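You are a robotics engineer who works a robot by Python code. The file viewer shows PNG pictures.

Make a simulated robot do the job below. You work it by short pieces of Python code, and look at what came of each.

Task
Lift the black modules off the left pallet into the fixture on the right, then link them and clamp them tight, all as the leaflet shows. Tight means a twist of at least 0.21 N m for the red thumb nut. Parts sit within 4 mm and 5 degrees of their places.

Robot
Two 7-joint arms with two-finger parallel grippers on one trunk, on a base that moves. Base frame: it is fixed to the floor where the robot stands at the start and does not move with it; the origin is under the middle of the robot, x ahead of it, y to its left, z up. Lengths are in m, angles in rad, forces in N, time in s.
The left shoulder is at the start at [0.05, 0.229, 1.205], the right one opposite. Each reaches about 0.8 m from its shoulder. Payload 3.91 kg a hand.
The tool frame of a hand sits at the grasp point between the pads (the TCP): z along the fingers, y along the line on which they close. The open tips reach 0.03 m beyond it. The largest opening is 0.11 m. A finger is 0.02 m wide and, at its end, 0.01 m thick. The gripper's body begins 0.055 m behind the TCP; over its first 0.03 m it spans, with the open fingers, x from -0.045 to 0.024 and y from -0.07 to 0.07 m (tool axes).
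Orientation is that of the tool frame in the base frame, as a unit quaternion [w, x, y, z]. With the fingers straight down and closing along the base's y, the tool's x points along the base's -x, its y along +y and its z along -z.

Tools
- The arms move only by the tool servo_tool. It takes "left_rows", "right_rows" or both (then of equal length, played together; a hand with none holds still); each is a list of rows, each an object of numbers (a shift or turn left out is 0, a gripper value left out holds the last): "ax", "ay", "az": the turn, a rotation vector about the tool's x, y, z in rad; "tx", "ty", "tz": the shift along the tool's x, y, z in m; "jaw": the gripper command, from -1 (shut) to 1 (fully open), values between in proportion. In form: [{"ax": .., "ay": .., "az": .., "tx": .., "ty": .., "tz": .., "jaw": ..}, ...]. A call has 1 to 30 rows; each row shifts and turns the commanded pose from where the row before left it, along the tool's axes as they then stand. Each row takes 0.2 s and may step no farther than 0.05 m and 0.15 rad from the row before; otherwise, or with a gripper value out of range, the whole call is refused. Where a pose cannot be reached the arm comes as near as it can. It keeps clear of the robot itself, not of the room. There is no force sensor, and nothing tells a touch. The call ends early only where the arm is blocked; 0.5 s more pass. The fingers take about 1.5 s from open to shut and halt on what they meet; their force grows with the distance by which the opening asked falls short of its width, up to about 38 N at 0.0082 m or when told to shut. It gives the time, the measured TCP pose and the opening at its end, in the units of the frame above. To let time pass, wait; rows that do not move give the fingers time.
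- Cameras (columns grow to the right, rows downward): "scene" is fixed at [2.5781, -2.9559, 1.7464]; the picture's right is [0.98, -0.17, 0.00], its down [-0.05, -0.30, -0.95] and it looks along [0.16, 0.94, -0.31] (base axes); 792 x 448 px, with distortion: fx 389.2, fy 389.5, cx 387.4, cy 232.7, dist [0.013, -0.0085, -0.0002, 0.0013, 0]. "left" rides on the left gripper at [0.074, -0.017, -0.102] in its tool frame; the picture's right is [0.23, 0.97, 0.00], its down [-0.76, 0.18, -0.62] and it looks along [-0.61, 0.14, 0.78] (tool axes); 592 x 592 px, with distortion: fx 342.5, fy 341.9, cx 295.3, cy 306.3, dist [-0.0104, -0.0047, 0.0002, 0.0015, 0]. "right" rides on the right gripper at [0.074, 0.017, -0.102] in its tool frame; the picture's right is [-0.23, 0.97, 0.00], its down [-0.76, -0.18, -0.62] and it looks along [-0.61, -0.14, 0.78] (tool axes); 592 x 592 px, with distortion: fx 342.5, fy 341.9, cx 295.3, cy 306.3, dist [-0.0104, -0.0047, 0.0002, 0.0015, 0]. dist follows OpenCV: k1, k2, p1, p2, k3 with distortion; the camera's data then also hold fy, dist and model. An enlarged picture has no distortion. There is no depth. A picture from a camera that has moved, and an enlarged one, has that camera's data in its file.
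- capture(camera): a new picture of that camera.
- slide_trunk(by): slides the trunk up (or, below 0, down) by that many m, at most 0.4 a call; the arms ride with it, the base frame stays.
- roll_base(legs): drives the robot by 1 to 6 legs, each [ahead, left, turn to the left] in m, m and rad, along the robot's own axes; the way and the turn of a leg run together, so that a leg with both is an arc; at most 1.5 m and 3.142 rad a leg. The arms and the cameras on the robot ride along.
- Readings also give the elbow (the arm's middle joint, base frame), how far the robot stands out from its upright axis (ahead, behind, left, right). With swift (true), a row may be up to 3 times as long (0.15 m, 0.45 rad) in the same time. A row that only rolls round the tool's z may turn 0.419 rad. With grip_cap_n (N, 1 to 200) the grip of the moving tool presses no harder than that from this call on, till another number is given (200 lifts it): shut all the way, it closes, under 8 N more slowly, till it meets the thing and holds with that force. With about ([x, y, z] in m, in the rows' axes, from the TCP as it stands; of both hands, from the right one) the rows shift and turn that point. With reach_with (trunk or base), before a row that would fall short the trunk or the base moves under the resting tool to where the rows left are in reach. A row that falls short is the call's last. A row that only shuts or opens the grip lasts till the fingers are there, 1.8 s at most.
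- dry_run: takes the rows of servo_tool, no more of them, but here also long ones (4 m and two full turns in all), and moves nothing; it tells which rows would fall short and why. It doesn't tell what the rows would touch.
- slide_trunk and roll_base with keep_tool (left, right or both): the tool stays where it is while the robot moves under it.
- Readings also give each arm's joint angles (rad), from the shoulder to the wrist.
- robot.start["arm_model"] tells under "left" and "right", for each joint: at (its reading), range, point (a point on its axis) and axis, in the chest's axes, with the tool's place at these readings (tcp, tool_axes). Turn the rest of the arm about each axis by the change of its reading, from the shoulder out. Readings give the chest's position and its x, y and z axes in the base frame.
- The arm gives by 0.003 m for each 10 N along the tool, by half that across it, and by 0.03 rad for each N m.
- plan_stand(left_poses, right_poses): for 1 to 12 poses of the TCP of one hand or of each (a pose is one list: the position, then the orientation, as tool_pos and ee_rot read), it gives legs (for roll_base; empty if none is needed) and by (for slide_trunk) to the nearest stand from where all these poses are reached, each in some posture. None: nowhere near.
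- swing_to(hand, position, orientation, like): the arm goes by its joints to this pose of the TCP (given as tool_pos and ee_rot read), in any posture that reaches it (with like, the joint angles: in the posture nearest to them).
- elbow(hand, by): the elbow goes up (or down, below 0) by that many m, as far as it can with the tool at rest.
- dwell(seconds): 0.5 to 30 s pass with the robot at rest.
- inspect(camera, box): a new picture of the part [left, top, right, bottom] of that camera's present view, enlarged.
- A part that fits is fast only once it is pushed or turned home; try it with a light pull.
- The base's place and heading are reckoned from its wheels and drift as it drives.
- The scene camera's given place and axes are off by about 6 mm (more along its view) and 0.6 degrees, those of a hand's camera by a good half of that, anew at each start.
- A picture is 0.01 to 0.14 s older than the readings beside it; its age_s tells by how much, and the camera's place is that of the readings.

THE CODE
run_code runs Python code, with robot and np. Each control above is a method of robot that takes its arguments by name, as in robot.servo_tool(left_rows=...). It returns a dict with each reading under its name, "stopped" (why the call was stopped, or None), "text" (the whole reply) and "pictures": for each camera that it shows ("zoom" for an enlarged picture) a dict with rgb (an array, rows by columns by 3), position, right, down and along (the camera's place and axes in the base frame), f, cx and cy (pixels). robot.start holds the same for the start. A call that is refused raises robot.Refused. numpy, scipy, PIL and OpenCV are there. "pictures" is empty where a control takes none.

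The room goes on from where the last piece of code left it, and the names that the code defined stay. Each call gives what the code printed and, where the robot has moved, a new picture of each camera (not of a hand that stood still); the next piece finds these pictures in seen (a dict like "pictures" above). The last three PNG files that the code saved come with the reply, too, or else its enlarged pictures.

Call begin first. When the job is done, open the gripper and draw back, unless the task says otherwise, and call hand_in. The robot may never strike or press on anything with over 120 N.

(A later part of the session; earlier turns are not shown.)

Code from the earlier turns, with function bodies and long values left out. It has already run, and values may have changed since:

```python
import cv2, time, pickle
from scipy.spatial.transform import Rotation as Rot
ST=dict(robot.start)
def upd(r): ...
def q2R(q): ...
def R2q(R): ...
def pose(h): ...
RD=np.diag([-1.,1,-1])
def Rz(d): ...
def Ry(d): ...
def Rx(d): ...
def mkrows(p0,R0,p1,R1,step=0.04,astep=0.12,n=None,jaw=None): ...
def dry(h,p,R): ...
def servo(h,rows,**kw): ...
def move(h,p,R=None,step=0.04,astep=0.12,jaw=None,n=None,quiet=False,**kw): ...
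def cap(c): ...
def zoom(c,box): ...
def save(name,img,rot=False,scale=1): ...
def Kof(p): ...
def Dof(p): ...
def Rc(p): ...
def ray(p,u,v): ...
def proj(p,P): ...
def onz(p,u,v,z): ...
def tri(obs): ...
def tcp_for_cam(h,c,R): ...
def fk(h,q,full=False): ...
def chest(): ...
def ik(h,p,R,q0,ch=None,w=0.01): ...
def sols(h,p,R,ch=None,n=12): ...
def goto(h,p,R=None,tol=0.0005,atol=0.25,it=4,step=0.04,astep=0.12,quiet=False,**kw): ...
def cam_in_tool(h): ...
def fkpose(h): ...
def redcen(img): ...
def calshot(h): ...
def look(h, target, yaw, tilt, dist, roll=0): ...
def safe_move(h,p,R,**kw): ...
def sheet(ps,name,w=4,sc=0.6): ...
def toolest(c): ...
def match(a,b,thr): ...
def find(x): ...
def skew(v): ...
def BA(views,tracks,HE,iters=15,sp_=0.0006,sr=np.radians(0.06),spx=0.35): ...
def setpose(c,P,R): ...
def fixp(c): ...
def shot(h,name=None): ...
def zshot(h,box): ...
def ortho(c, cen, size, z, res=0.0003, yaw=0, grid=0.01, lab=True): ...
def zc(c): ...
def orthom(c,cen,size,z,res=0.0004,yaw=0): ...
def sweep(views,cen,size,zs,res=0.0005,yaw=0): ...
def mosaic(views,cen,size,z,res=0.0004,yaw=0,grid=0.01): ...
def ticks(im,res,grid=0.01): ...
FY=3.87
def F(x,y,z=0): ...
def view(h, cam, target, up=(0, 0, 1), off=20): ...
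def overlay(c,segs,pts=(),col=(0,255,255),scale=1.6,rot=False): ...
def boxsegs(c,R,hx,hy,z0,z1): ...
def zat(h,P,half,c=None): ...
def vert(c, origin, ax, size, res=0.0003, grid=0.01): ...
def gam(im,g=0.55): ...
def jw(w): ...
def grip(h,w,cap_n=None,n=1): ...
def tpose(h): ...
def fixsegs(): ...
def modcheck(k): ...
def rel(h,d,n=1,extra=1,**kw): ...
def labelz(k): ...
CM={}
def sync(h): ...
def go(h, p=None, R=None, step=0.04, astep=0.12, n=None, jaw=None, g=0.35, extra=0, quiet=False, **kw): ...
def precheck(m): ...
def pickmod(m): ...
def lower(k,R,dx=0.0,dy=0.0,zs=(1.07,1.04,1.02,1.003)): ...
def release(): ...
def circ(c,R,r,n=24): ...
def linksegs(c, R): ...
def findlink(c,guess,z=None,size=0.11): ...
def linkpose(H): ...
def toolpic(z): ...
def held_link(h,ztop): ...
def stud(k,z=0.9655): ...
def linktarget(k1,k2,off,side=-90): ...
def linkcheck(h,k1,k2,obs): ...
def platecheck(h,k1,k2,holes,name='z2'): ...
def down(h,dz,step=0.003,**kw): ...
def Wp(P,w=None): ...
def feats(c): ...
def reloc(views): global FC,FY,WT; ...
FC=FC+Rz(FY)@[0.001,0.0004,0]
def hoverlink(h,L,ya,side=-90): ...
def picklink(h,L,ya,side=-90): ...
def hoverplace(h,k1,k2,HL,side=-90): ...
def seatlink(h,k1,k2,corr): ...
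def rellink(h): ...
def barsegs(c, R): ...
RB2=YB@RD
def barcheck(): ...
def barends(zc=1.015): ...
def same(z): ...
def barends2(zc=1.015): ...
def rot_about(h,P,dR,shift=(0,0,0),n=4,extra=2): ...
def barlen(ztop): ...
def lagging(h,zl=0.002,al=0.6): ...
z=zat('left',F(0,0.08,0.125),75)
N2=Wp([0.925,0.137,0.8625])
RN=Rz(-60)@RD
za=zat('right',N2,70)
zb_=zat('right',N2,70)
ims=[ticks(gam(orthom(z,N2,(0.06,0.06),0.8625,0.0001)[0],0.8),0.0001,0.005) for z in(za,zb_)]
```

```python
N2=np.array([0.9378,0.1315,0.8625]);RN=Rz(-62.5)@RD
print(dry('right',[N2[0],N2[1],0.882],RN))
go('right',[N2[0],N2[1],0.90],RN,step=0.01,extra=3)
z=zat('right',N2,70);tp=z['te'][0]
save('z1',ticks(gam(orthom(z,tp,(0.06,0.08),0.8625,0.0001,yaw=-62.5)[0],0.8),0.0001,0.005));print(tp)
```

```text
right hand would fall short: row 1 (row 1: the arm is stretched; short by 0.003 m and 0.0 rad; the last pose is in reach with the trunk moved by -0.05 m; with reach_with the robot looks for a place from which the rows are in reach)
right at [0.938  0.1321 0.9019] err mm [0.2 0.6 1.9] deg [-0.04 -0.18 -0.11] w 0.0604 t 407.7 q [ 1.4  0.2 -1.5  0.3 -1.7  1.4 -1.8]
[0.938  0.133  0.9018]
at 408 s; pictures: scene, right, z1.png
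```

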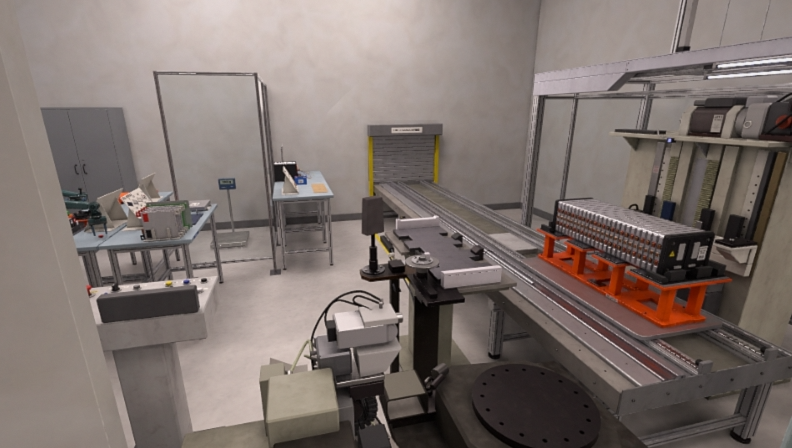

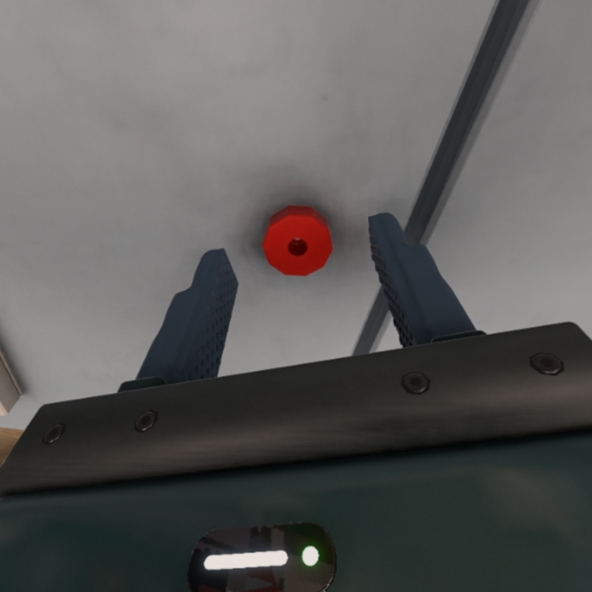

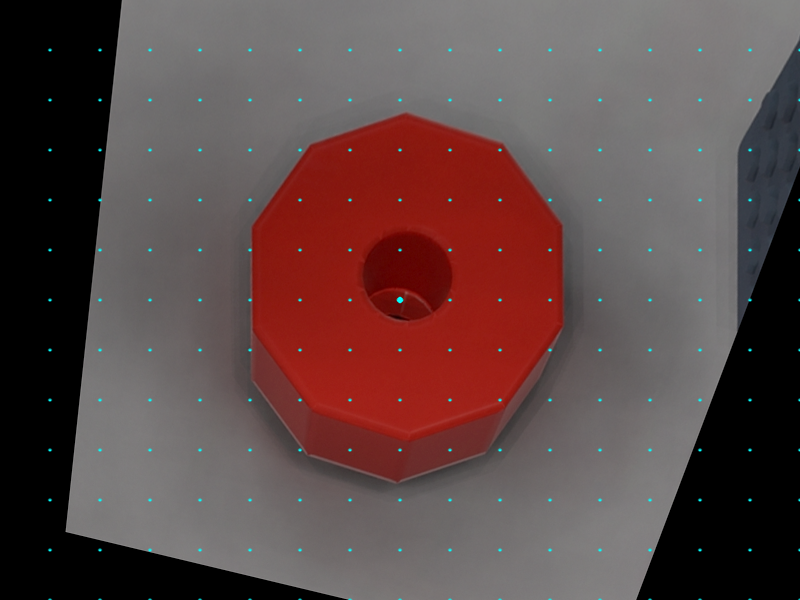

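```python
go('right',[N2[0]-0.01,N2[1],0.93],RN,step=0.02)
r=upd(robot.slide_trunk(by=-0.06,keep_tool='both'));print(r['stopped'],ST['chest position'],pose('left')[0],pose('right')[0])
sync('left');sync('right')
go('right',[N2[0]+0.0005,N2[1]-0.0005,0.90],RN,step=0.01,extra=3)
def nutview(h,ztop,name='z1'):
    c=shot(h);tp,tR=c['te'];z=zat(h,[tp[0],tp[1],ztop],70,c);tp,tR=z['te'];yw=np.degrees(np.arctan2(-tR[1,0],-tR[0,0]))
    im=orthom(z,tp,(0.06,0.08),ztop,0.0001,yaw=yw)[0]
    if name: save(name,ticks(gam(im,0.8),0.0001,0.005))
    return im,z
im,z=nutview('right',0.864);print(z['te'][0])
```

```text
right at [0.9257 0.1319 0.929 ] err mm [-2.1  0.4 -1. ] deg [-0.09  0.09 -0.14] w 0.0604 t 408.6 q [ 1.4  0.4 -1.5  0.6 -1.7  1.5 -1.7]
None [0.2568, 0.3051, 1.1471] [0.5698 0.5928 1.0512] [0.9268 0.1313 0.9281]
right at [0.9379 0.1314 0.8996] err mm [-0.4  0.4 -0.4] deg [-0.06  0.09 -0.16] w 0.0604 t 411.8 q [ 1.5  0.3 -1.5  0.5 -1.7  1.5 -1.7]
[0.9385 0.1322 0.8993]
at 412 s; pictures: scene, z1.png
```

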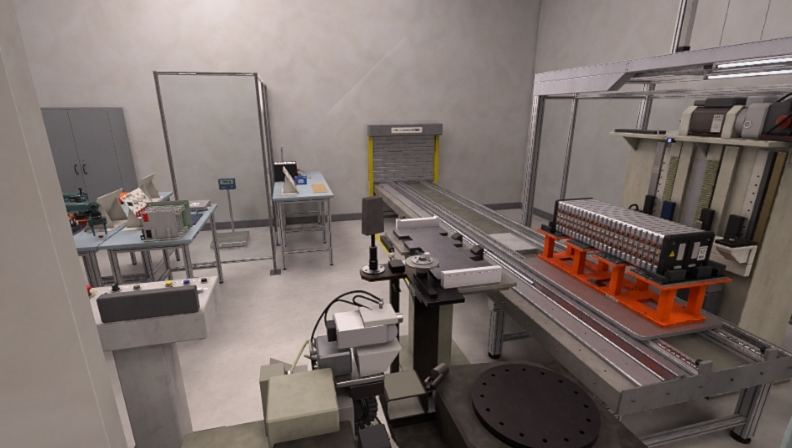

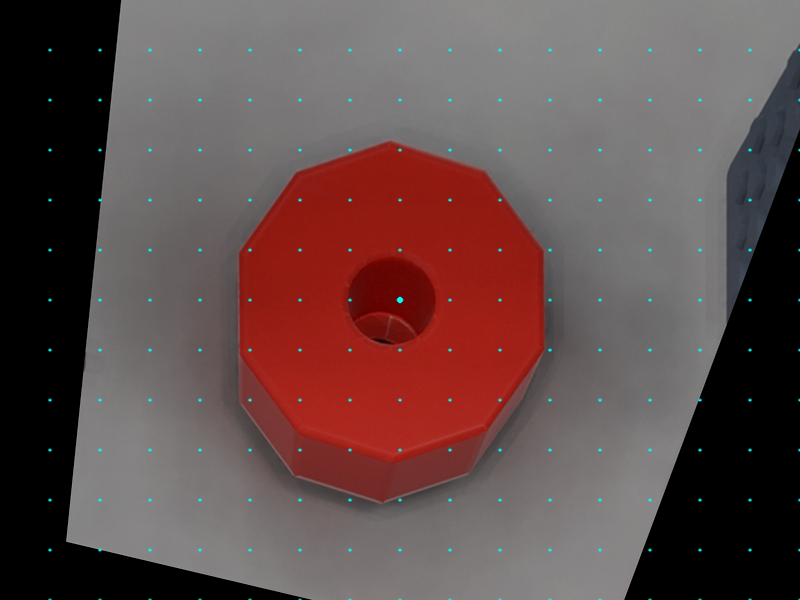

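```python
def fitnut(im):
    # top face of the nut in a 0.1 mm/px rectified picture: fit a regular decagon to its edges
    f=im.astype(np.float32);red=f[...,0]-0.5*(f[...,1]+f[...,2]);H,W=red.shape
    return red
go('right',CM['right'][0]+[0,0,-0.0147],step=0.005,g=0,extra=2)
grip('right',0.0,cap_n=25,n=3)
zn=0.864-tpose('right')[0][2];print(zn)
go('right',CM['right'][0]+[0,0,0.03],step=0.01,g=0,extra=1)
def nuthand(h,zn,name='z1'):
    z=zshot(h,[225,195,365,335]);t=toolpic(z);im=orthom(t,(0,0),(0.06,0.08),zn,0.0001)[0]
    if name: save(name,ticks(gam(im,0.8),0.0001,0.005))
    return im
im=nuthand('right',zn)
```

```text
right at [0.9372 0.1318 0.8861] err mm [-1.   0.7  1. ] deg [-0.03  0.07 -0.06] w 0.0604 t 412.9 q [ 1.4  0.3 -1.5  0.5 -1.7  1.5 -1.7]
right width 0.0308
-0.023023180195257953
right at [0.938  0.1312 0.9166] err mm [-0.1  0.1  1.4] deg [-0.04  0.06 -0.14] w 0.0308 t 416.3 q [ 1.5  0.3 -1.5  0.5 -1.7  1.5 -1.7]
at 416 s; pictures: scene, right, z1.png
```

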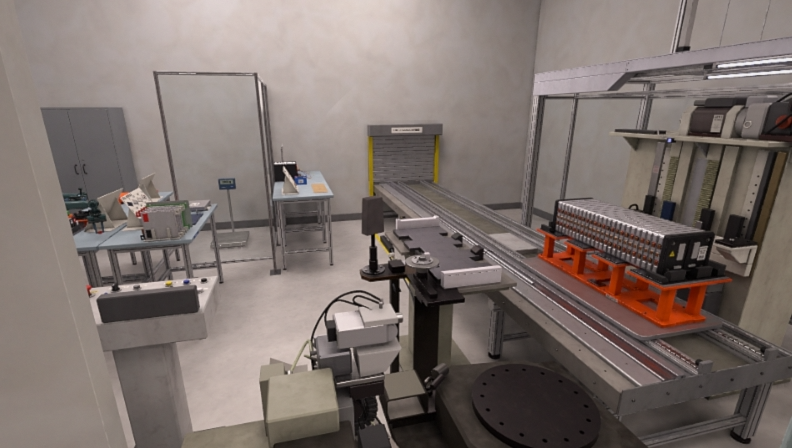

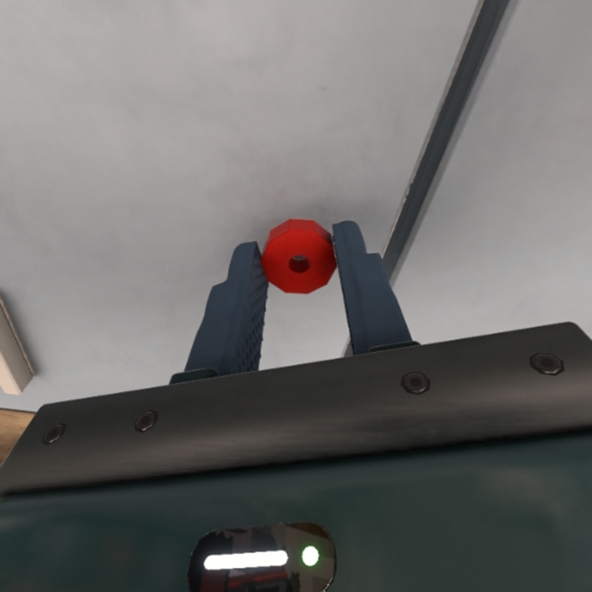

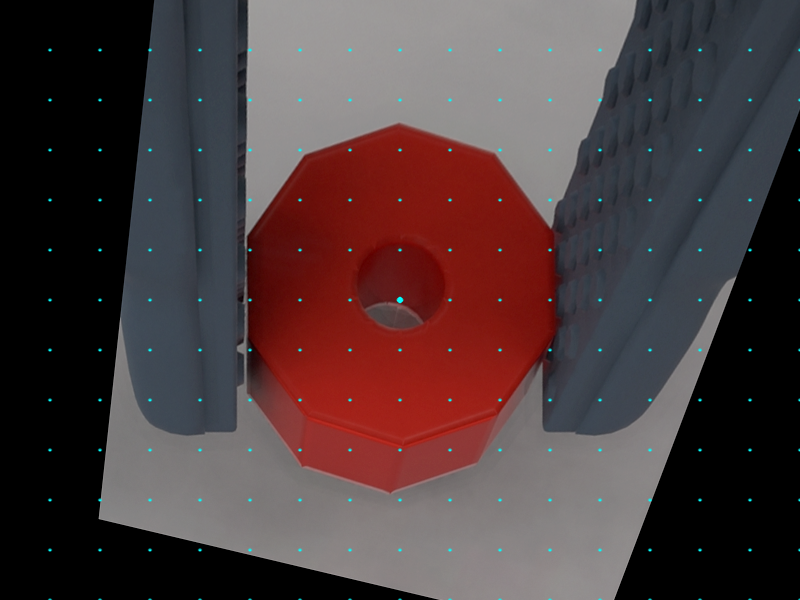

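```python
NO=np.array([0.0008,0.0,-0.0219])
go('right',[0.88,0.12,1.0],step=0.03)
go('right',[0.72,0.05,1.11],Rz(0)@RD)
go('left',CM['left'][0]+[0,0.02,0.04])
r=upd(robot.slide_trunk(by=0.06));print(r['stopped'],ST['chest position'])
r=upd(robot.roll_base(legs=[[-0.10,0.0,-0.087]]));print(r['stopped'],ST['robot x, y, heading'])
sync('left');sync('right');print(CM['left'][0],CM['right'][0],ST['right_grip_width'])
```

```text
right at [0.8809 0.1212 1.0034] err mm [0.9 1.2 3.4] deg [-0.06  0.05 -0.14] w 0.0308 t 417.6 q [ 1.6  0.6 -1.5  1.1 -1.6  1.7 -1.4]
right at [0.7192 0.048  1.108 ] err mm [-0.8 -2.  -2. ] deg [ 0.02 -0.08  0.45] w 0.0308 t 420.0 q [ 1.8  1.1 -1.4  1.8 -1.4  1.9 -2.3]
left at [0.5684 0.6143 1.0927] err mm [-1.4  1.1  1.4] deg [0.07 0.06 0.1 ] w 0.11 t 420.7 q [-0.   1.3  0.1  1.9  2.9 -1.2  1.7]
None [0.2562, 0.3043, 1.2077]
None [0.153, 0.2947, 0.066]
[0.4931 0.5719 1.1508] [ 0.5928 -0.0033  1.168 ] 0.0308
at 423 s; pictures: scene, right, left
```

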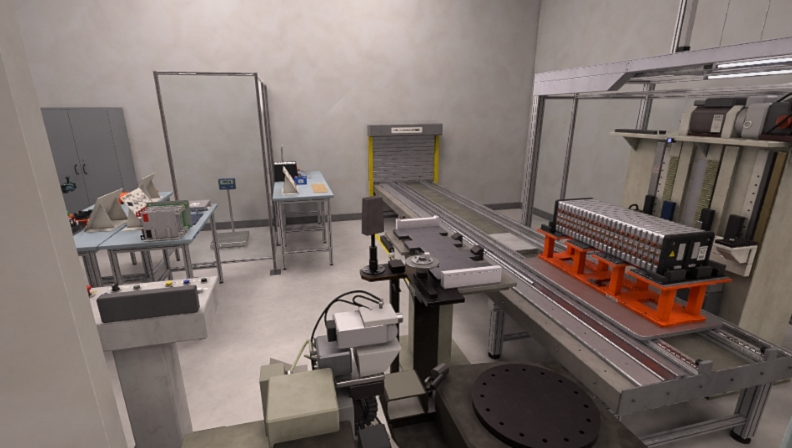

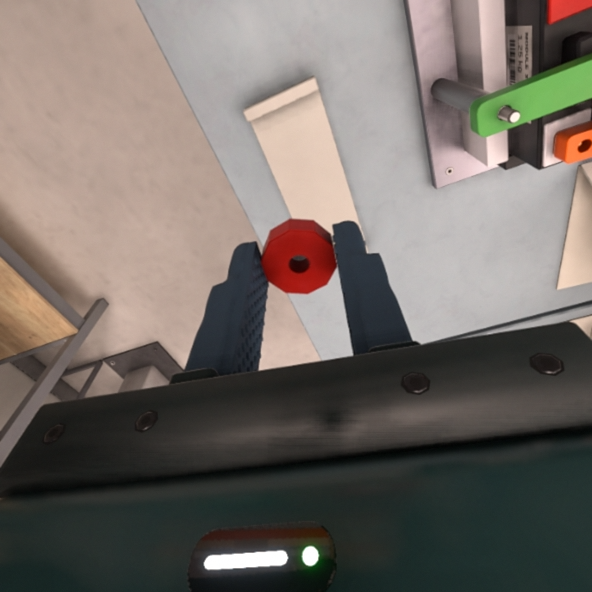

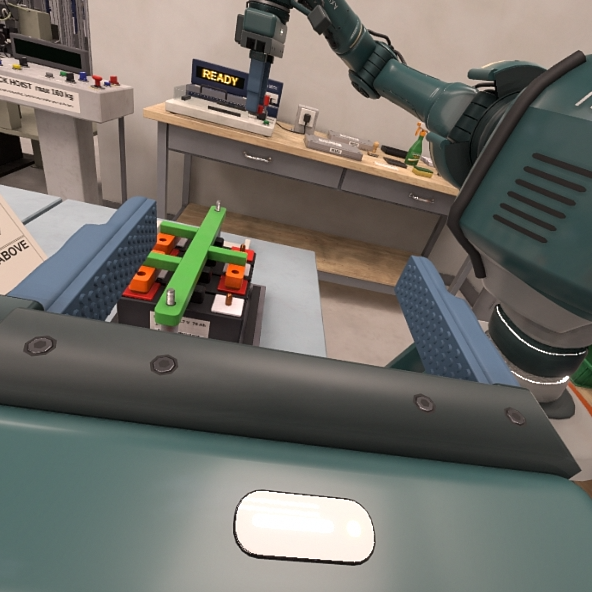

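```python
OBSL=view('left',[0.54,0.64,1.10],F(0,-0.132,0.15),(0,0,-1),off=14);print(OBSL[0],dry('left',*OBSL))
go('left',*OBSL)
RV=[]
for yaw,tilt,dT in [(0,0,(0.08,0.0,0)),(-40,10,(0.08,0,0)),(20,5,(0.08,-0.03,0))]:
    p,R=look('right',F(0,0,0.05)+dT,yaw,tilt,0.36);p[2]=max(p[2],1.15)
    go('right',p,R,astep=0.14,extra=2);RV.append(shot('right'))
reloc(RV)
PR=F(0,-0.132,1.016-FC[2]);print(PR)
YS=FY+40;RS=Rz(YS)@RD
go('right',[PR[0],PR[1],1.12],Rz(FY)@RD)
go('right',[PR[0],PR[1],1.09],step=0.015,extra=2)
c=shot('right');z=zat('right',PR,60,c)
save('z1',ticks(gam(orthom(z,PR,(0.06,0.08),1.016,0.0001,yaw=FY)[0],0.8),0.0001,0.005))
z=zat('left',PR+[0,0,0.025],36);save('z2',gam(z['rgb'],0.7))
```

```text
[0.5468 0.5315 1.0341] every row is in reach
left at [0.5471 0.5285 1.0337] err mm [ 0.2 -2.9 -0.3] deg [ 0.05 -0.01 -0.15] w 0.11 t 424.7 q [ 0.1  0.8 -0.1  1.8  2.4 -1.2  1.7]
right at [0.6356 0.289  1.1509] err mm [1.9 2.5 0.4] deg [ 0.03 -0.07 -0.03] w 0.0308 t 427.2 q [ 1.8  0.3 -1.5  1.4 -1.4  1.8 -1.9]
right at [0.6845 0.2882 1.1564] err mm [ 0.1 -0.2  1.1] deg [-0.21  0.08 -0.1 ] w 0.0308 t 428.8 q [ 1.8  0.2 -1.5  1.1 -1.3  1.8 -1.5]
right at [0.6533 0.2434 1.1519] err mm [ 1.2 -2.9 -1.9] deg [0.07 0.09 0.11] w 0.0308 t 430.9 q [ 1.8  0.4 -1.5  1.3 -1.3  1.8 -2.4]
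n [61, 111, 33] median px 0.4203209136232715 shift mm [ 0.8939 -1.9488  0.6002] deg -0.41990986548262954
[0.6084 0.1431 1.016 ]
right at [0.6083 0.1424 1.1183] err mm [-0.1 -0.7 -1.7] deg [-0.15 -0.15  0.04] w 0.0308 t 432.5 q [ 1.8  0.8 -1.6  1.8 -1.4  1.7 -2.1]
right at [0.6084 0.1433 1.0909] err mm [-0.   0.2  0.9] deg [-0.12 -0.1  -0.01] w 0.0308 t 433.4 q [ 1.8  0.8 -1.6  1.8 -1.4  1.7 -2.1]
at 433 s; pictures: scene, right, left, z1.png, z2.png
```

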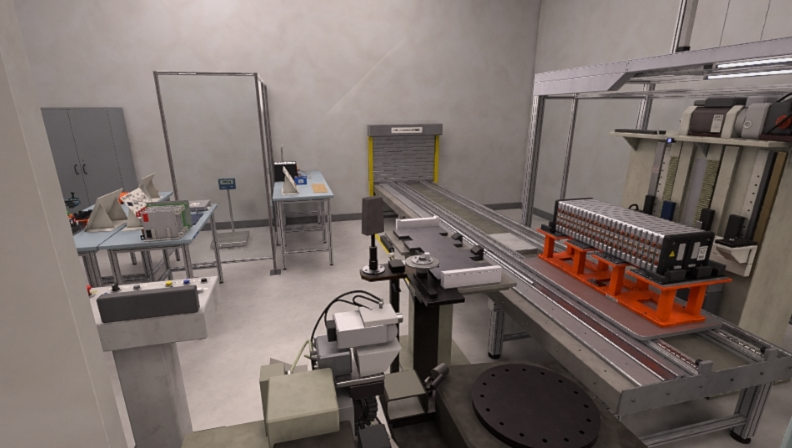

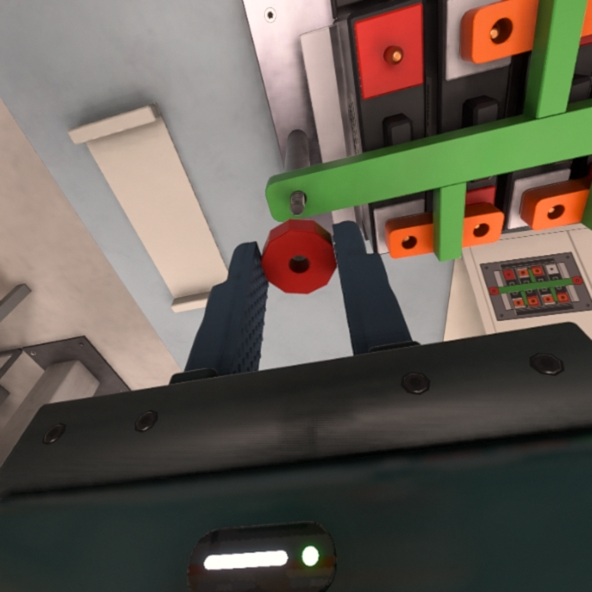

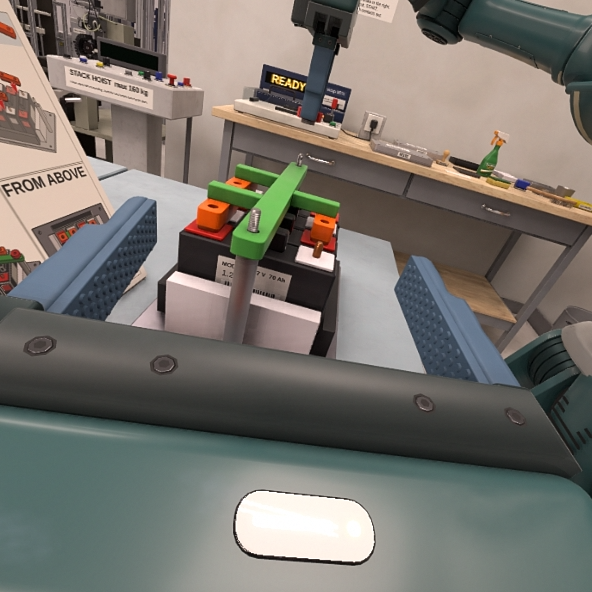

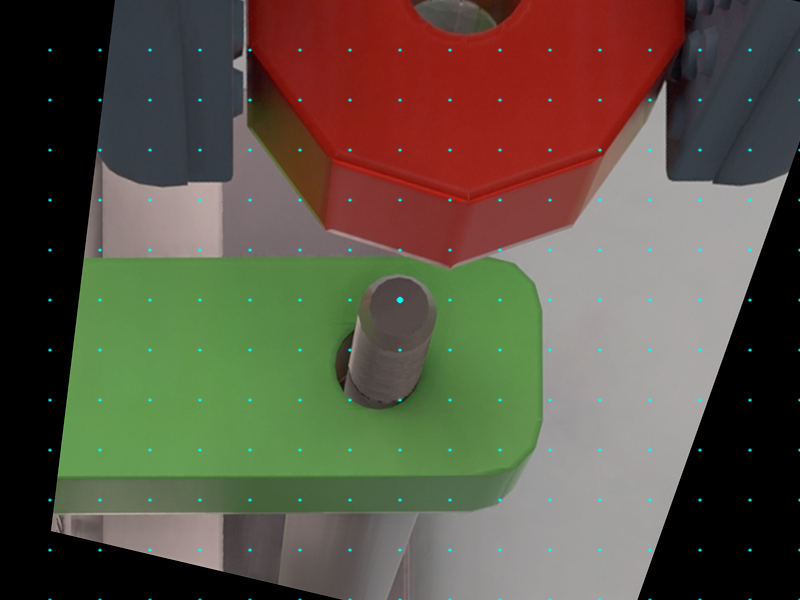

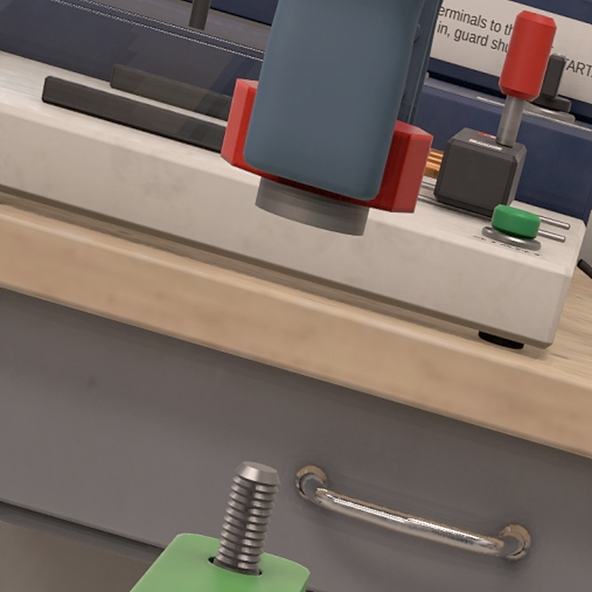

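```python
def greenmask(im):
    f=im.astype(np.float32);return np.clip((f[...,1]-f[...,0])/(f[...,1]+10)/0.15,0,1)
def barortho(h,P,z=None):
    z=z or zat(h,[P[0],P[1],1.0],85);return orthom(z,P,(0.06,0.08),0.9995,0.0001,yaw=FY)[0],z
ref,zr=barortho('right',PR);print('te-PR',Rz(FY).T@(zr['te'][0]-PR)*1000)
go('right',PR+Rz(FY)@[-0.0005-NO[0],0,0.003+0.0374],step=0.01,extra=2)
def nutcheck(h,P,ref):
    o='left' if h=='right' else 'right'
    im,z=barortho(h,P);tp,tR=z['te'];n=tp+tR@RD@NO;d=Rz(FY).T@(n-P)
    im=ticks(gam(im,0.8),0.0001,0.005);cv2.circle(im,(int(399.5-d[1]/1e-4),int(299.5-d[0]/1e-4)),40,(0,0,255),2)
    print('nut-P mm',d*1000)
    zz=zat(o,P+[0,0,0.005],26);sd=vert(zz,P+[0,0,0.005],Rz(FY)@[-1 if o=='left' else 1,0,0],(0.05,0.06),0.0001,grid=0.005)
    save('z1',np.hstack([ticks(gam(ref,0.8),0.0001,0.005),im]));save('z2',gam(sd,0.7))
nutcheck('right',PR,ref)
```

```text
te-PR [ 0.0131  0.5416 74.4289]
right at [0.6076 0.1428 1.0573] err mm [ 0.5 -0.2  0.9] deg [-0.06 -0.07 -0.01] w 0.0308 t 434.7 q [ 1.7  0.8 -1.6  1.9 -1.5  1.6 -2.1]
nut-P mm [ 0.1375  0.2261 19.5345]
at 435 s; pictures: scene, right, z1.png, z2.png
```

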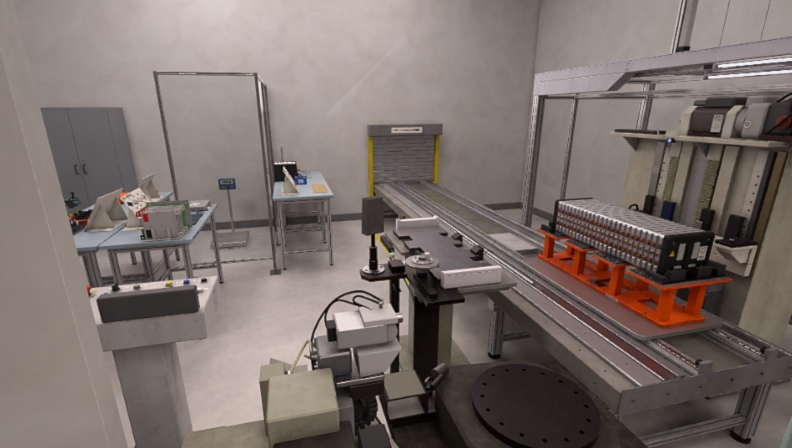

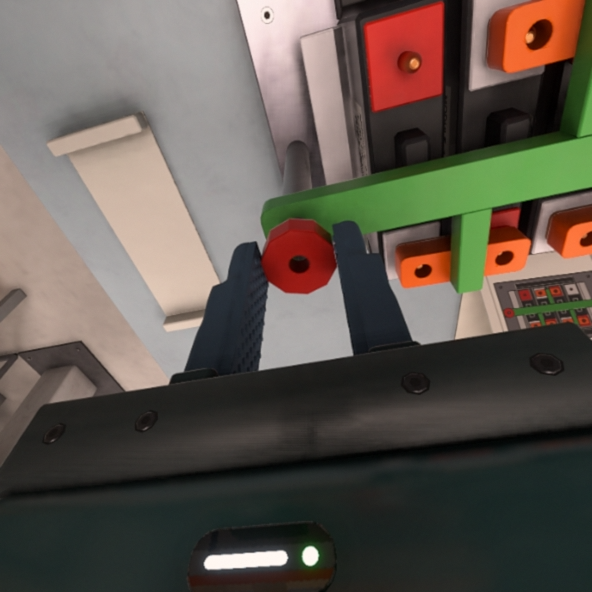

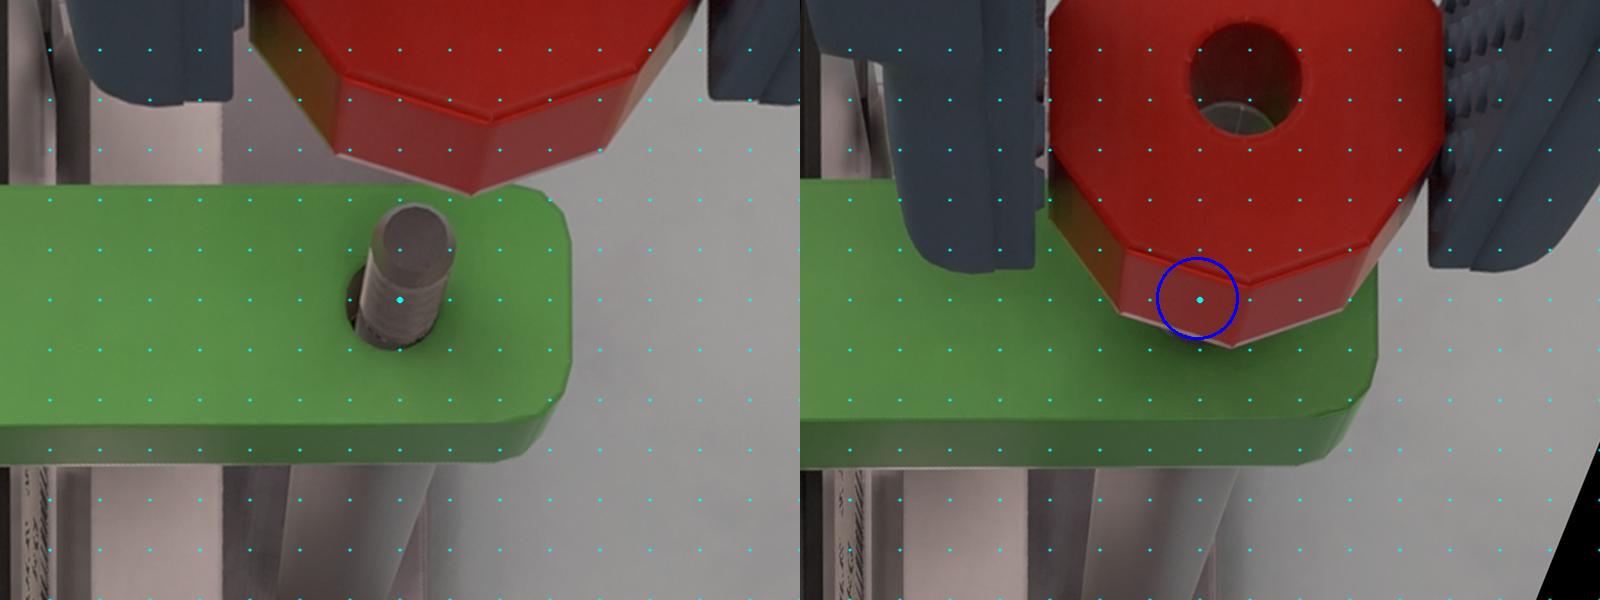

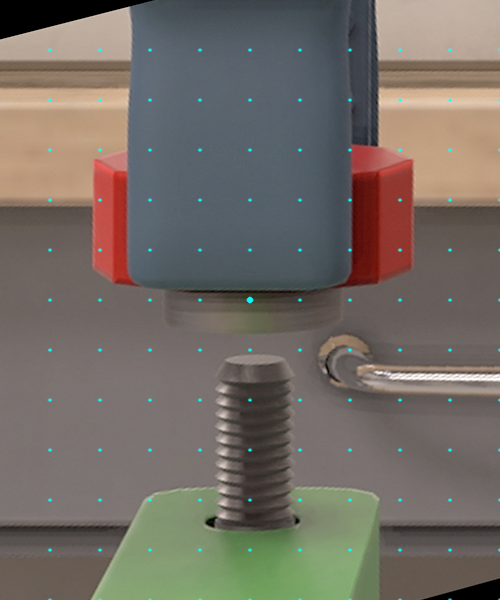

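```python
def side(h,P,name=None,dz=0.0):
    o='left' if h=='right' else 'right'
    if SREF.get('h')!=o: SREF.update(shot(o))
    zz=zat(o,P+[0,0,dz],26,SREF);setpose(zz,SREF['position'],Rc(SREF))
    sd=vert(zz,P+[0,0,dz],Rz(FY)@[-1 if o=='left' else 1,0,0],(0.044,0.054),0.0001,grid=0)
    if name: save(name,ticks(gam(sd,0.7),0.0001,0.005))
    return sd
def strip(ims,name='z1',sc=0.8):
    save(name,np.hstack([ticks(gam(i,0.7),0.0001,0.005) for i in ims]),scale=sc)
SREF={}
go('right',CM['right'][0]+Rz(FY)@[-0.0001,-0.0007,-0.002],g=0,extra=1)
ims=[side('right',PR)]
for dz in(0.003,0.002,0.002):
    down('right',dz,step=0.001);ims.append(side('right',PR))
    if lagging('right',0.0028): break
strip(ims)
```

```text
right at [0.6076 0.1431 1.0561] err mm [0.4 0.9 1.4] deg [-0.02 -0.06 -0.01] w 0.0308 t 435.2 q [ 1.7  0.8 -1.6  1.9 -1.5  1.6 -2.1]
right at [0.6078 0.1438 1.0515] err mm [ 0.6  1.5 -0.2] deg [-0.02 -0.   -0.02] w 0.0308 t 436.1 q [ 1.7  0.8 -1.6  1.9 -1.5  1.6 -2.1]
right at [0.6071 0.1424 1.0492] err mm [-0.1  0.2 -0.5] deg [-0.05  0.04  0.06] w 0.0308 t 437.0 q [ 1.7  0.8 -1.6  1.9 -1.5  1.6 -2.1]
right at [0.6071 0.1419 1.0475] err mm [-0.1 -0.3 -0.2] deg [-0.09 -0.    0.03] w 0.0308 t 438.0 q [ 1.7  0.8 -1.6  1.9 -1.5  1.6 -2.1]
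at 438 s; pictures: scene, right, z1.png
```

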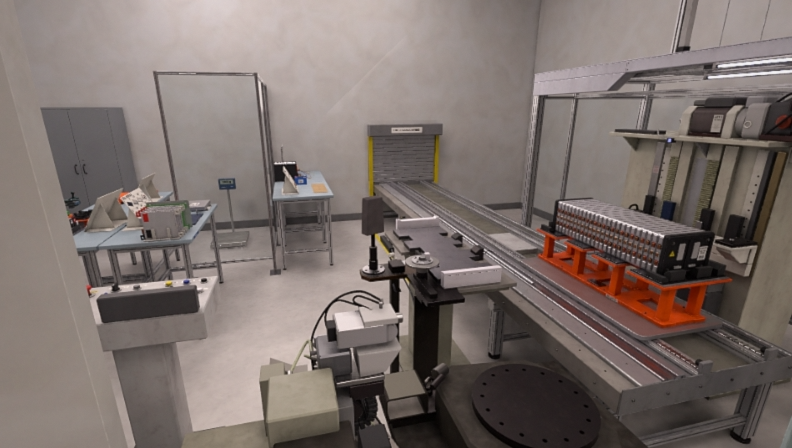

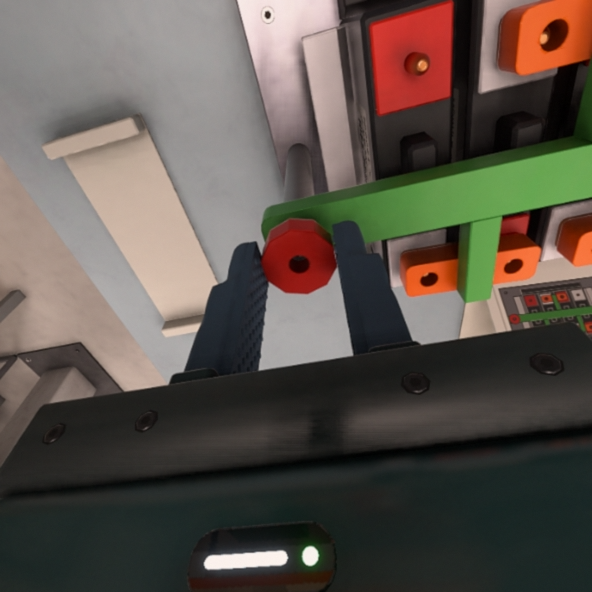

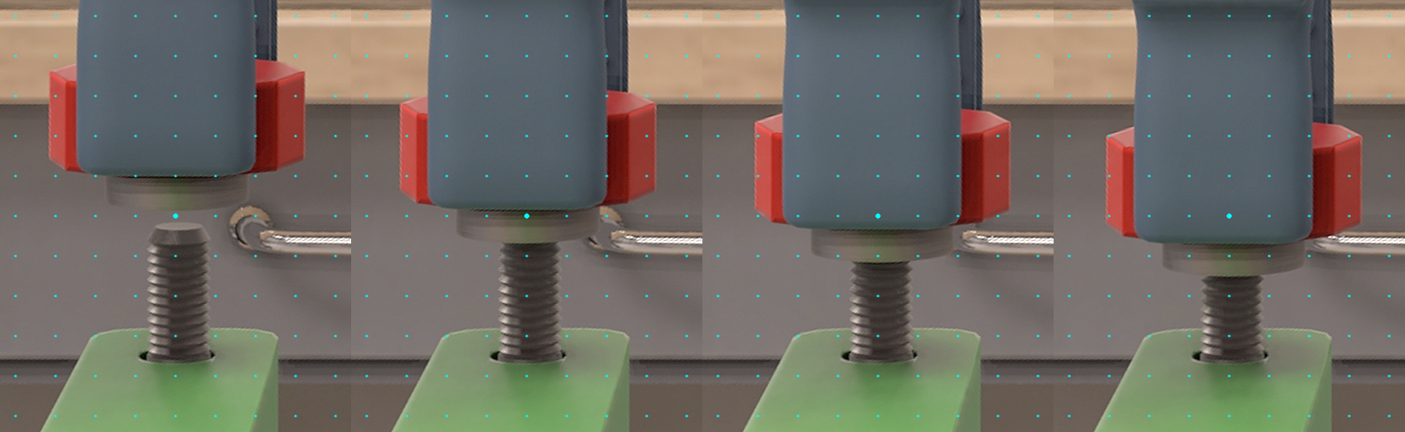

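```python
def nutz(sd):
    # height (mm, relative to the picture's middle) of the red disc's lower edge at its outer flanks, and its centre across
    f=sd.astype(np.float32);m=(f[...,0]>1.9*f[...,1])&(f[...,0]>50);m=cv2.morphologyEx(m.astype(np.uint8),cv2.MORPH_OPEN,np.ones((3,3)))>0
    cols=np.where(m.sum(0)>50)[0]
    if len(cols)==0: return None
    return cols.min(),cols.max()
def collarz(sd):
    return None
ims=[]
for dz in(0.0015,0.0015,0.0015):
    down('right',dz,step=0.001);ims.append(side('right',PR))
    if lagging('right',0.002): break
strip(ims)
```

```text
right at [0.6071 0.1419 1.0475] err mm [-0.1 -0.3  1.3] deg [-0.09 -0.    0.03] w 0.0308 t 438.7 q [ 1.7  0.8 -1.6  1.9 -1.5  1.6 -2.1]
right at [0.6072 0.1424 1.0446] err mm [-0.1  0.1 -0.1] deg [-0.02 -0.04 -0.03] w 0.0308 t 439.4 q [ 1.7  0.8 -1.6  1.9 -1.5  1.6 -2.1]
right at [0.6083 0.1414 1.0444] err mm [ 1.1 -0.8  1.2] deg [-0.01 -0.05 -0.03] w 0.0308 t 440.3 q [ 1.7  0.8 -1.6  1.9 -1.5  1.6 -2.1]
at 440 s; pictures: scene, right, z1.png
```

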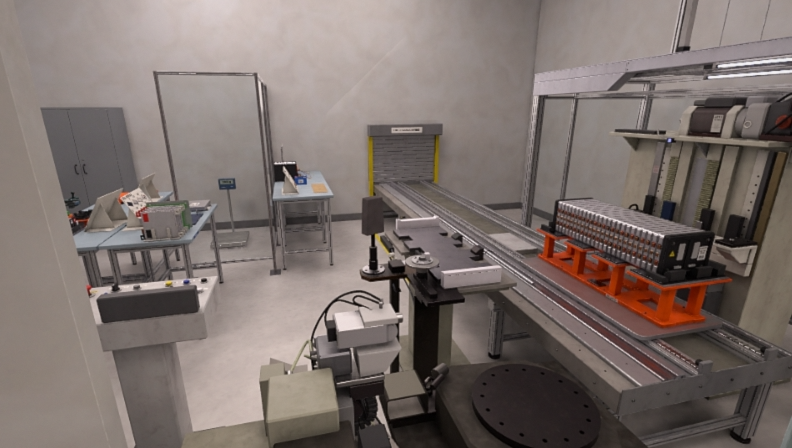

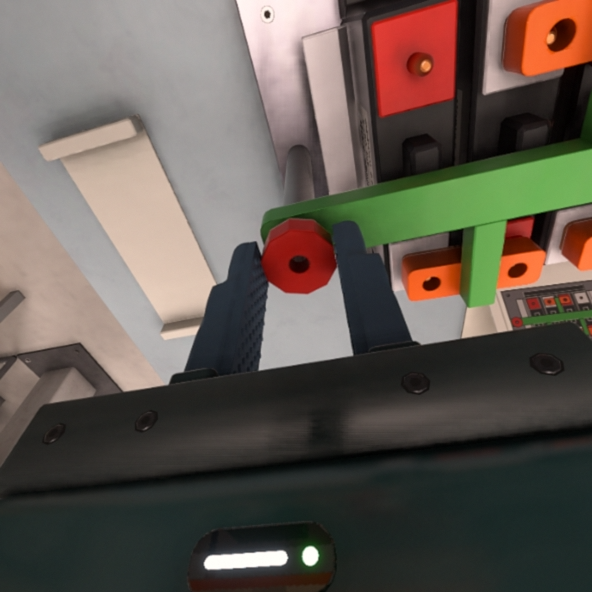

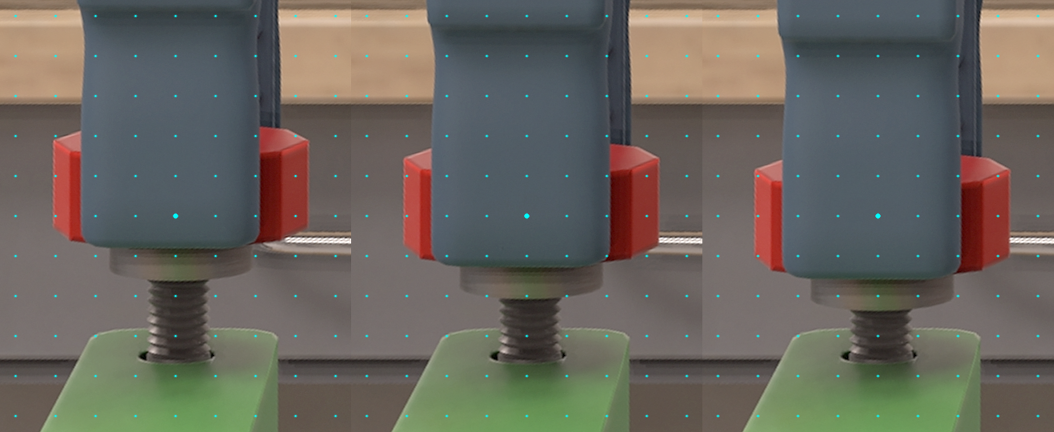

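```python
def redtop(sd):
    f=sd.astype(np.float32);m=((f[...,0]>1.9*f[...,1])&(f[...,0]>40)).astype(np.uint8);m=cv2.morphologyEx(m,cv2.MORPH_OPEN,np.ones((3,3)))
    ys,xs=np.where(m>0)
    return (round((269.5-np.percentile(ys,0.3))*0.1,2),round((269.5-np.percentile(ys,99.7))*0.1,2)) if len(ys) else None
print(redtop(ims[-1]));last=redtop(ims[-1])[0]
ims=[]
for dz in(0.0015,0.0015,0.0015):
    down('right',dz,step=0.001);ims.append(side('right',PR));print(redtop(ims[-1]))
    if lagging('right',0.003): break
strip(ims)
```

```text
(np.float64(7.35), np.float64(-6.85))
right at [0.6077 0.1421 1.0427] err mm [ 0.5 -0.2  1. ] deg [-0.02 -0.03  0.02] w 0.0308 t 441.0 q [ 1.7  0.8 -1.6  1.9 -1.5  1.6 -2.1]
(np.float64(6.75), np.float64(-7.55))
right at [0.6074 0.1423 1.0408] err mm [0.2 0.  0.6] deg [ 0.05  0.   -0.01] w 0.0308 t 441.7 q [ 1.7  0.8 -1.6  1.9 -1.5  1.6 -2.1]
(np.float64(5.05), np.float64(-9.35))
right at [0.6074 0.1423 1.0408] err mm [0.2 0.  2.1] deg [ 0.05 -0.   -0.01] w 0.0308 t 442.4 q [ 1.7  0.8 -1.6  1.9 -1.5  1.6 -2.1]
(np.float64(5.05), np.float64(-9.25))
at 442 s; pictures: scene, z1.png
```

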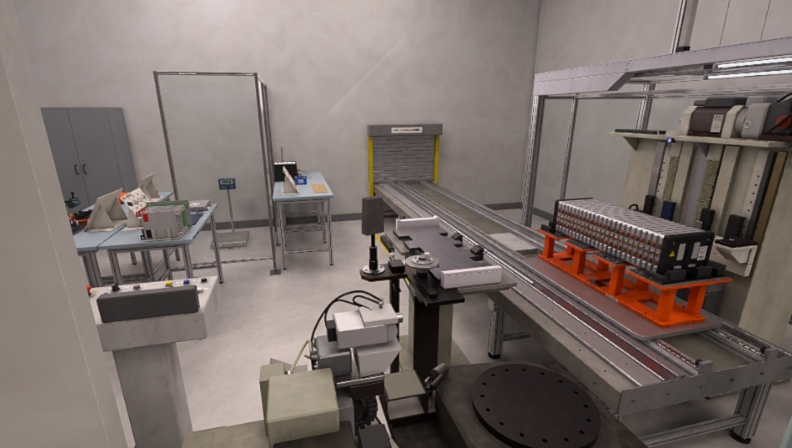

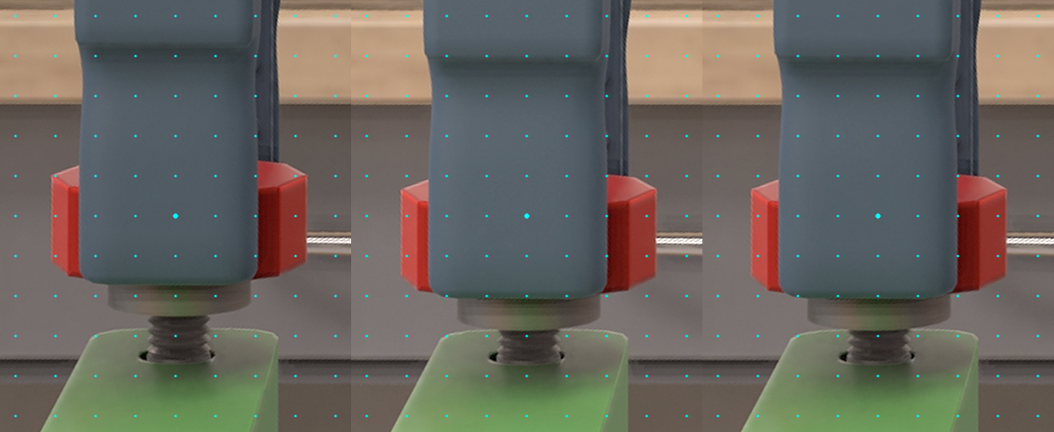

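```python
ims=[]
down('right',0.0015);ims.append(side('right',PR));print(redtop(ims[-1]))
def turn(h,deg,dz=0.0,step=18,extra=1,off=None,**kw):
    # clockwise from above (deg>0) about the upright axis through the nut
    off=NO if off is None else off
    n=max(1,int(np.ceil(abs(deg)/step)));rows=[];p,R=CM[h];ax=p+R@RD@np.array(off)
    for i in range(n):
        dR=Rz(-deg/n);p1=ax+dR@(p-ax)+[0,0,-dz/n];R1=dR@R
        rows+=mkrows(p,R,p1,R1,n=1);p,R=p1,R1
    r=servo(h,rows+[{}]*extra,**kw);CM[h]=[p,R]
    p1,R1=tpose(h)
    if 'short' in r['text']: print(r['text'][-300:])
    print('turn',deg,'err mm',np.round((p1-p)*1000,1),'deg',np.round(np.degrees(Rot.from_matrix(R1@R.T).as_rotvec()),2),'z',round(p1[2],4),'w',ST[h+'_grip_width'],'q7',ST[h+'_joint angles'][6],'t',ST['clock'])
    return r
if redtop(ims[-1])[0]>4.5:
    turn('right',72,0.0002,step=8);ims.append(side('right',PR));print(redtop(ims[-1]))
strip(ims)
```

```text
right at [0.6069 0.1427 1.0409] err mm [-0.3  0.4  3.7] deg [ 0.08 -0.12 -0.01] w 0.0308 t 442.9 q [ 1.7  0.8 -1.6  1.9 -1.5  1.6 -2.1]
(np.float64(4.85), np.float64(-9.45))
turn 72 err mm [-0.4  0.1  2.9] deg [-0.05 -0.17  0.11] z 1.0399 w 0.0308 q7 -0.806 t 445.1
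(np.float64(3.75), np.float64(-10.65))
at 445 s; pictures: scene, right, z1.png
```

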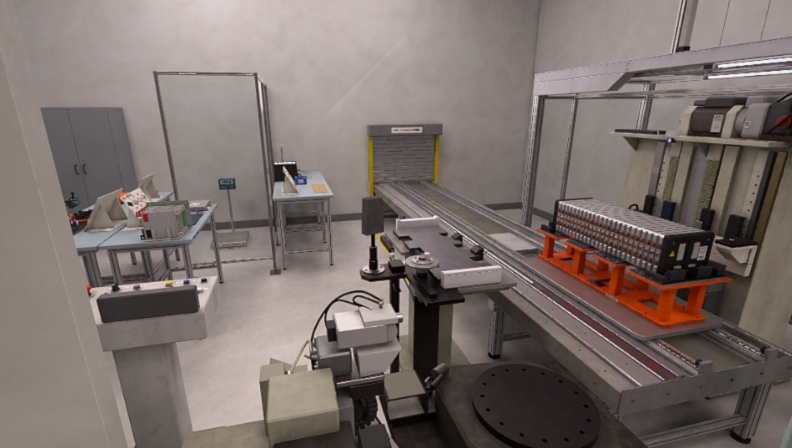

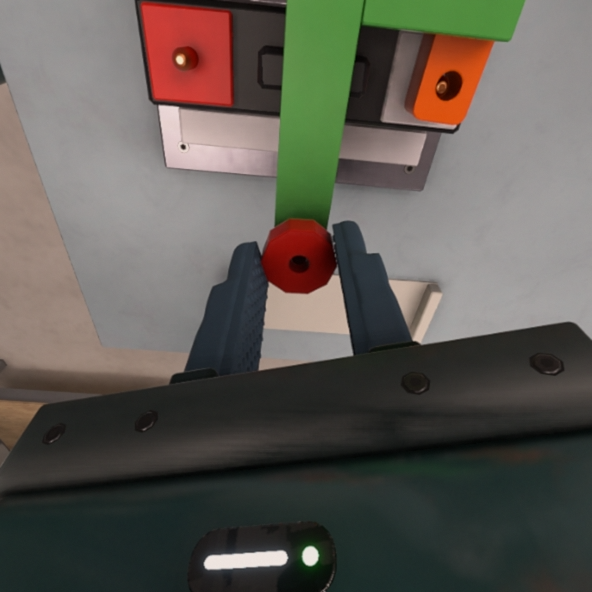

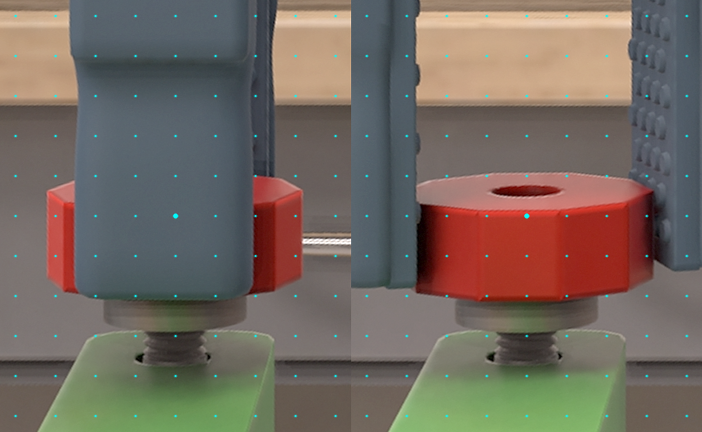

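```python
def collar(sd):
    # row of the collar's lower front edge and of the red disc's lower edge, in mm
    g=sd.astype(np.float32).mean(2);cs=np.r_[165:178,268:281];p=g[:,cs].mean(1)
    f=sd.astype(np.float32);red=(f[...,0]-f[...,1])[:,190:250].mean(1)
    i=np.diff(cv2.GaussianBlur(red[:,None],(0,0),1.5)[:,0])[300:460].argmin()+300
    return round((269.5-i)*0.1,2)
ims=[ims[-1]];print(collar(ims[-1]))
turn('right',180,0.0,step=12);ims.append(side('right',PR));print(collar(ims[-1]))
down('right',-0.005,step=0.002);ims.append(side('right',PR));print(collar(ims[-1]))
down('right',0.0025);
strip(ims)
```

```text
-10.55
turn 180 err mm [0.  0.3 4.3] deg [ 0.01 -0.18  0.17] z 1.0413 w 0.0308 q7 2.325 t 448.5
-11.35
right at [0.6078 0.1421 1.0405] err mm [-0.5  0.6 -1.5] deg [ 0.07 -0.05  0.11] w 0.0308 t 449.4 q [ 1.8  0.8 -1.7  1.9 -1.4  1.5  2.3]
-11.15
right at [0.6081 0.1415 1.0402] err mm [-0.2  0.   0.7] deg [ 0.15 -0.01  0.11] w 0.0308 t 449.9 q [ 1.8  0.8 -1.7  1.9 -1.4  1.5  2.3]
at 450 s; pictures: scene, right, z1.png
```

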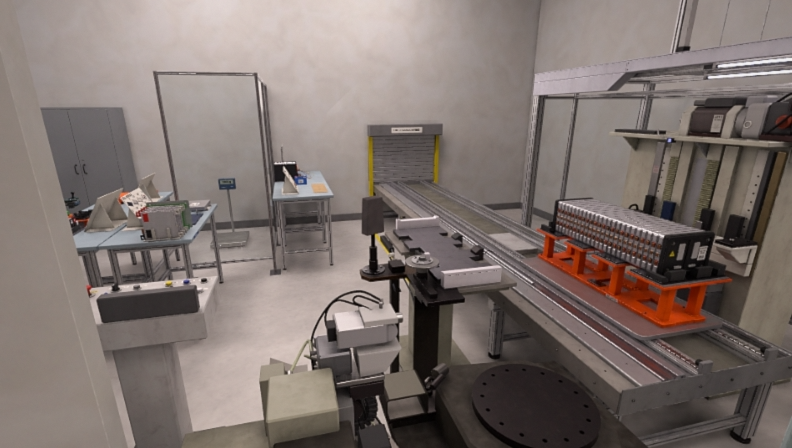

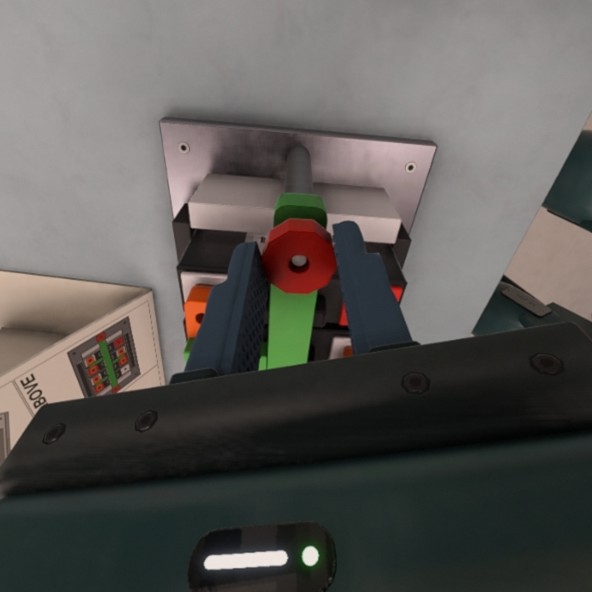

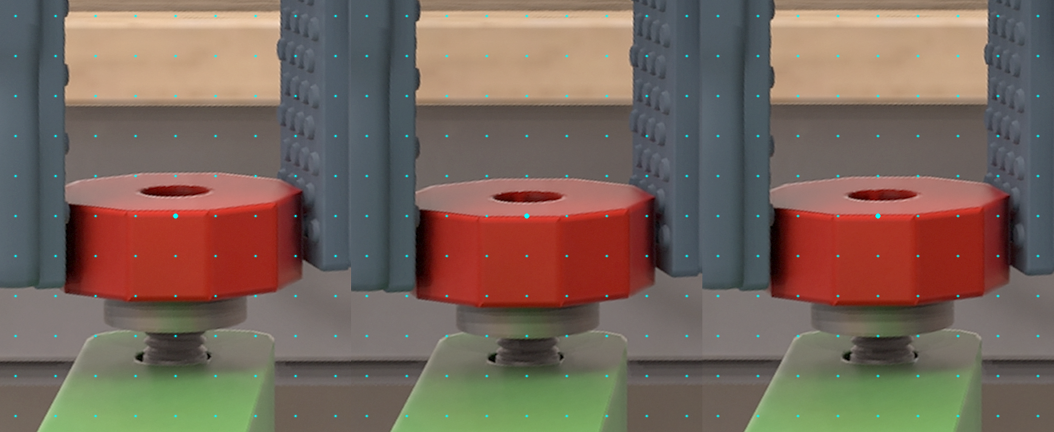

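```python
Z0=np.zeros(3)
def stroke_back(h,deg=288):
    grip(h,0.042,n=0);turn(h,-deg,step=22,off=Z0,extra=1)
def regrip(h,capn=12):
    servo(h,[{'jaw':-1},{},{}],grip_cap_n=capn);print('w',ST[h+'_grip_width'])
grip('right',0.042,n=0)
p,R=CM['right'];go('right',p+R@RD@[NO[0],0,0]+[0,0,0.0007],g=0)
ims=[]
for k in range(2):
    stroke_back('right');regrip('right')
    turn('right',288,0.001,step=16,off=Z0);ims.append(side('right',PR));print(collar(ims[-1]))
strip(ims)
```

```text
right width 0.0421
right at [0.6073 0.1419 1.0409] err mm [-0.8 -0.3  0.6] deg [ 0.1  -0.09  0.13] w 0.0421 t 451.6 q [ 1.8  0.8 -1.7  1.9 -1.4  1.5  2.3]
right width 0.0421
turn -288 err mm [-0.5 -0.   0.9] deg [ 0.27  0.18 -0.18] z 1.0412 w 0.0421 q7 -2.686 t 455.1
w 0.0314
turn 288 err mm [ 0.7 -0.7  0.6] deg [ 0.26  0.1  -0.51] z 1.0398 w 0.0313 q7 2.334 t 460.8
-12.35
right width 0.0423
turn -288 err mm [-0.4  0.7 -1.1] deg [0.11 0.13 0.24] z 1.0381 w 0.0423 q7 -2.691 t 464.7
w 0.0312
turn 288 err mm [-0.3  1.3 -0.3] deg [ 0.19 -0.25 -0.14] z 1.0379 w 0.0312 q7 2.337 t 470.2
-13.15
at 470 s; pictures: scene, z1.png
```

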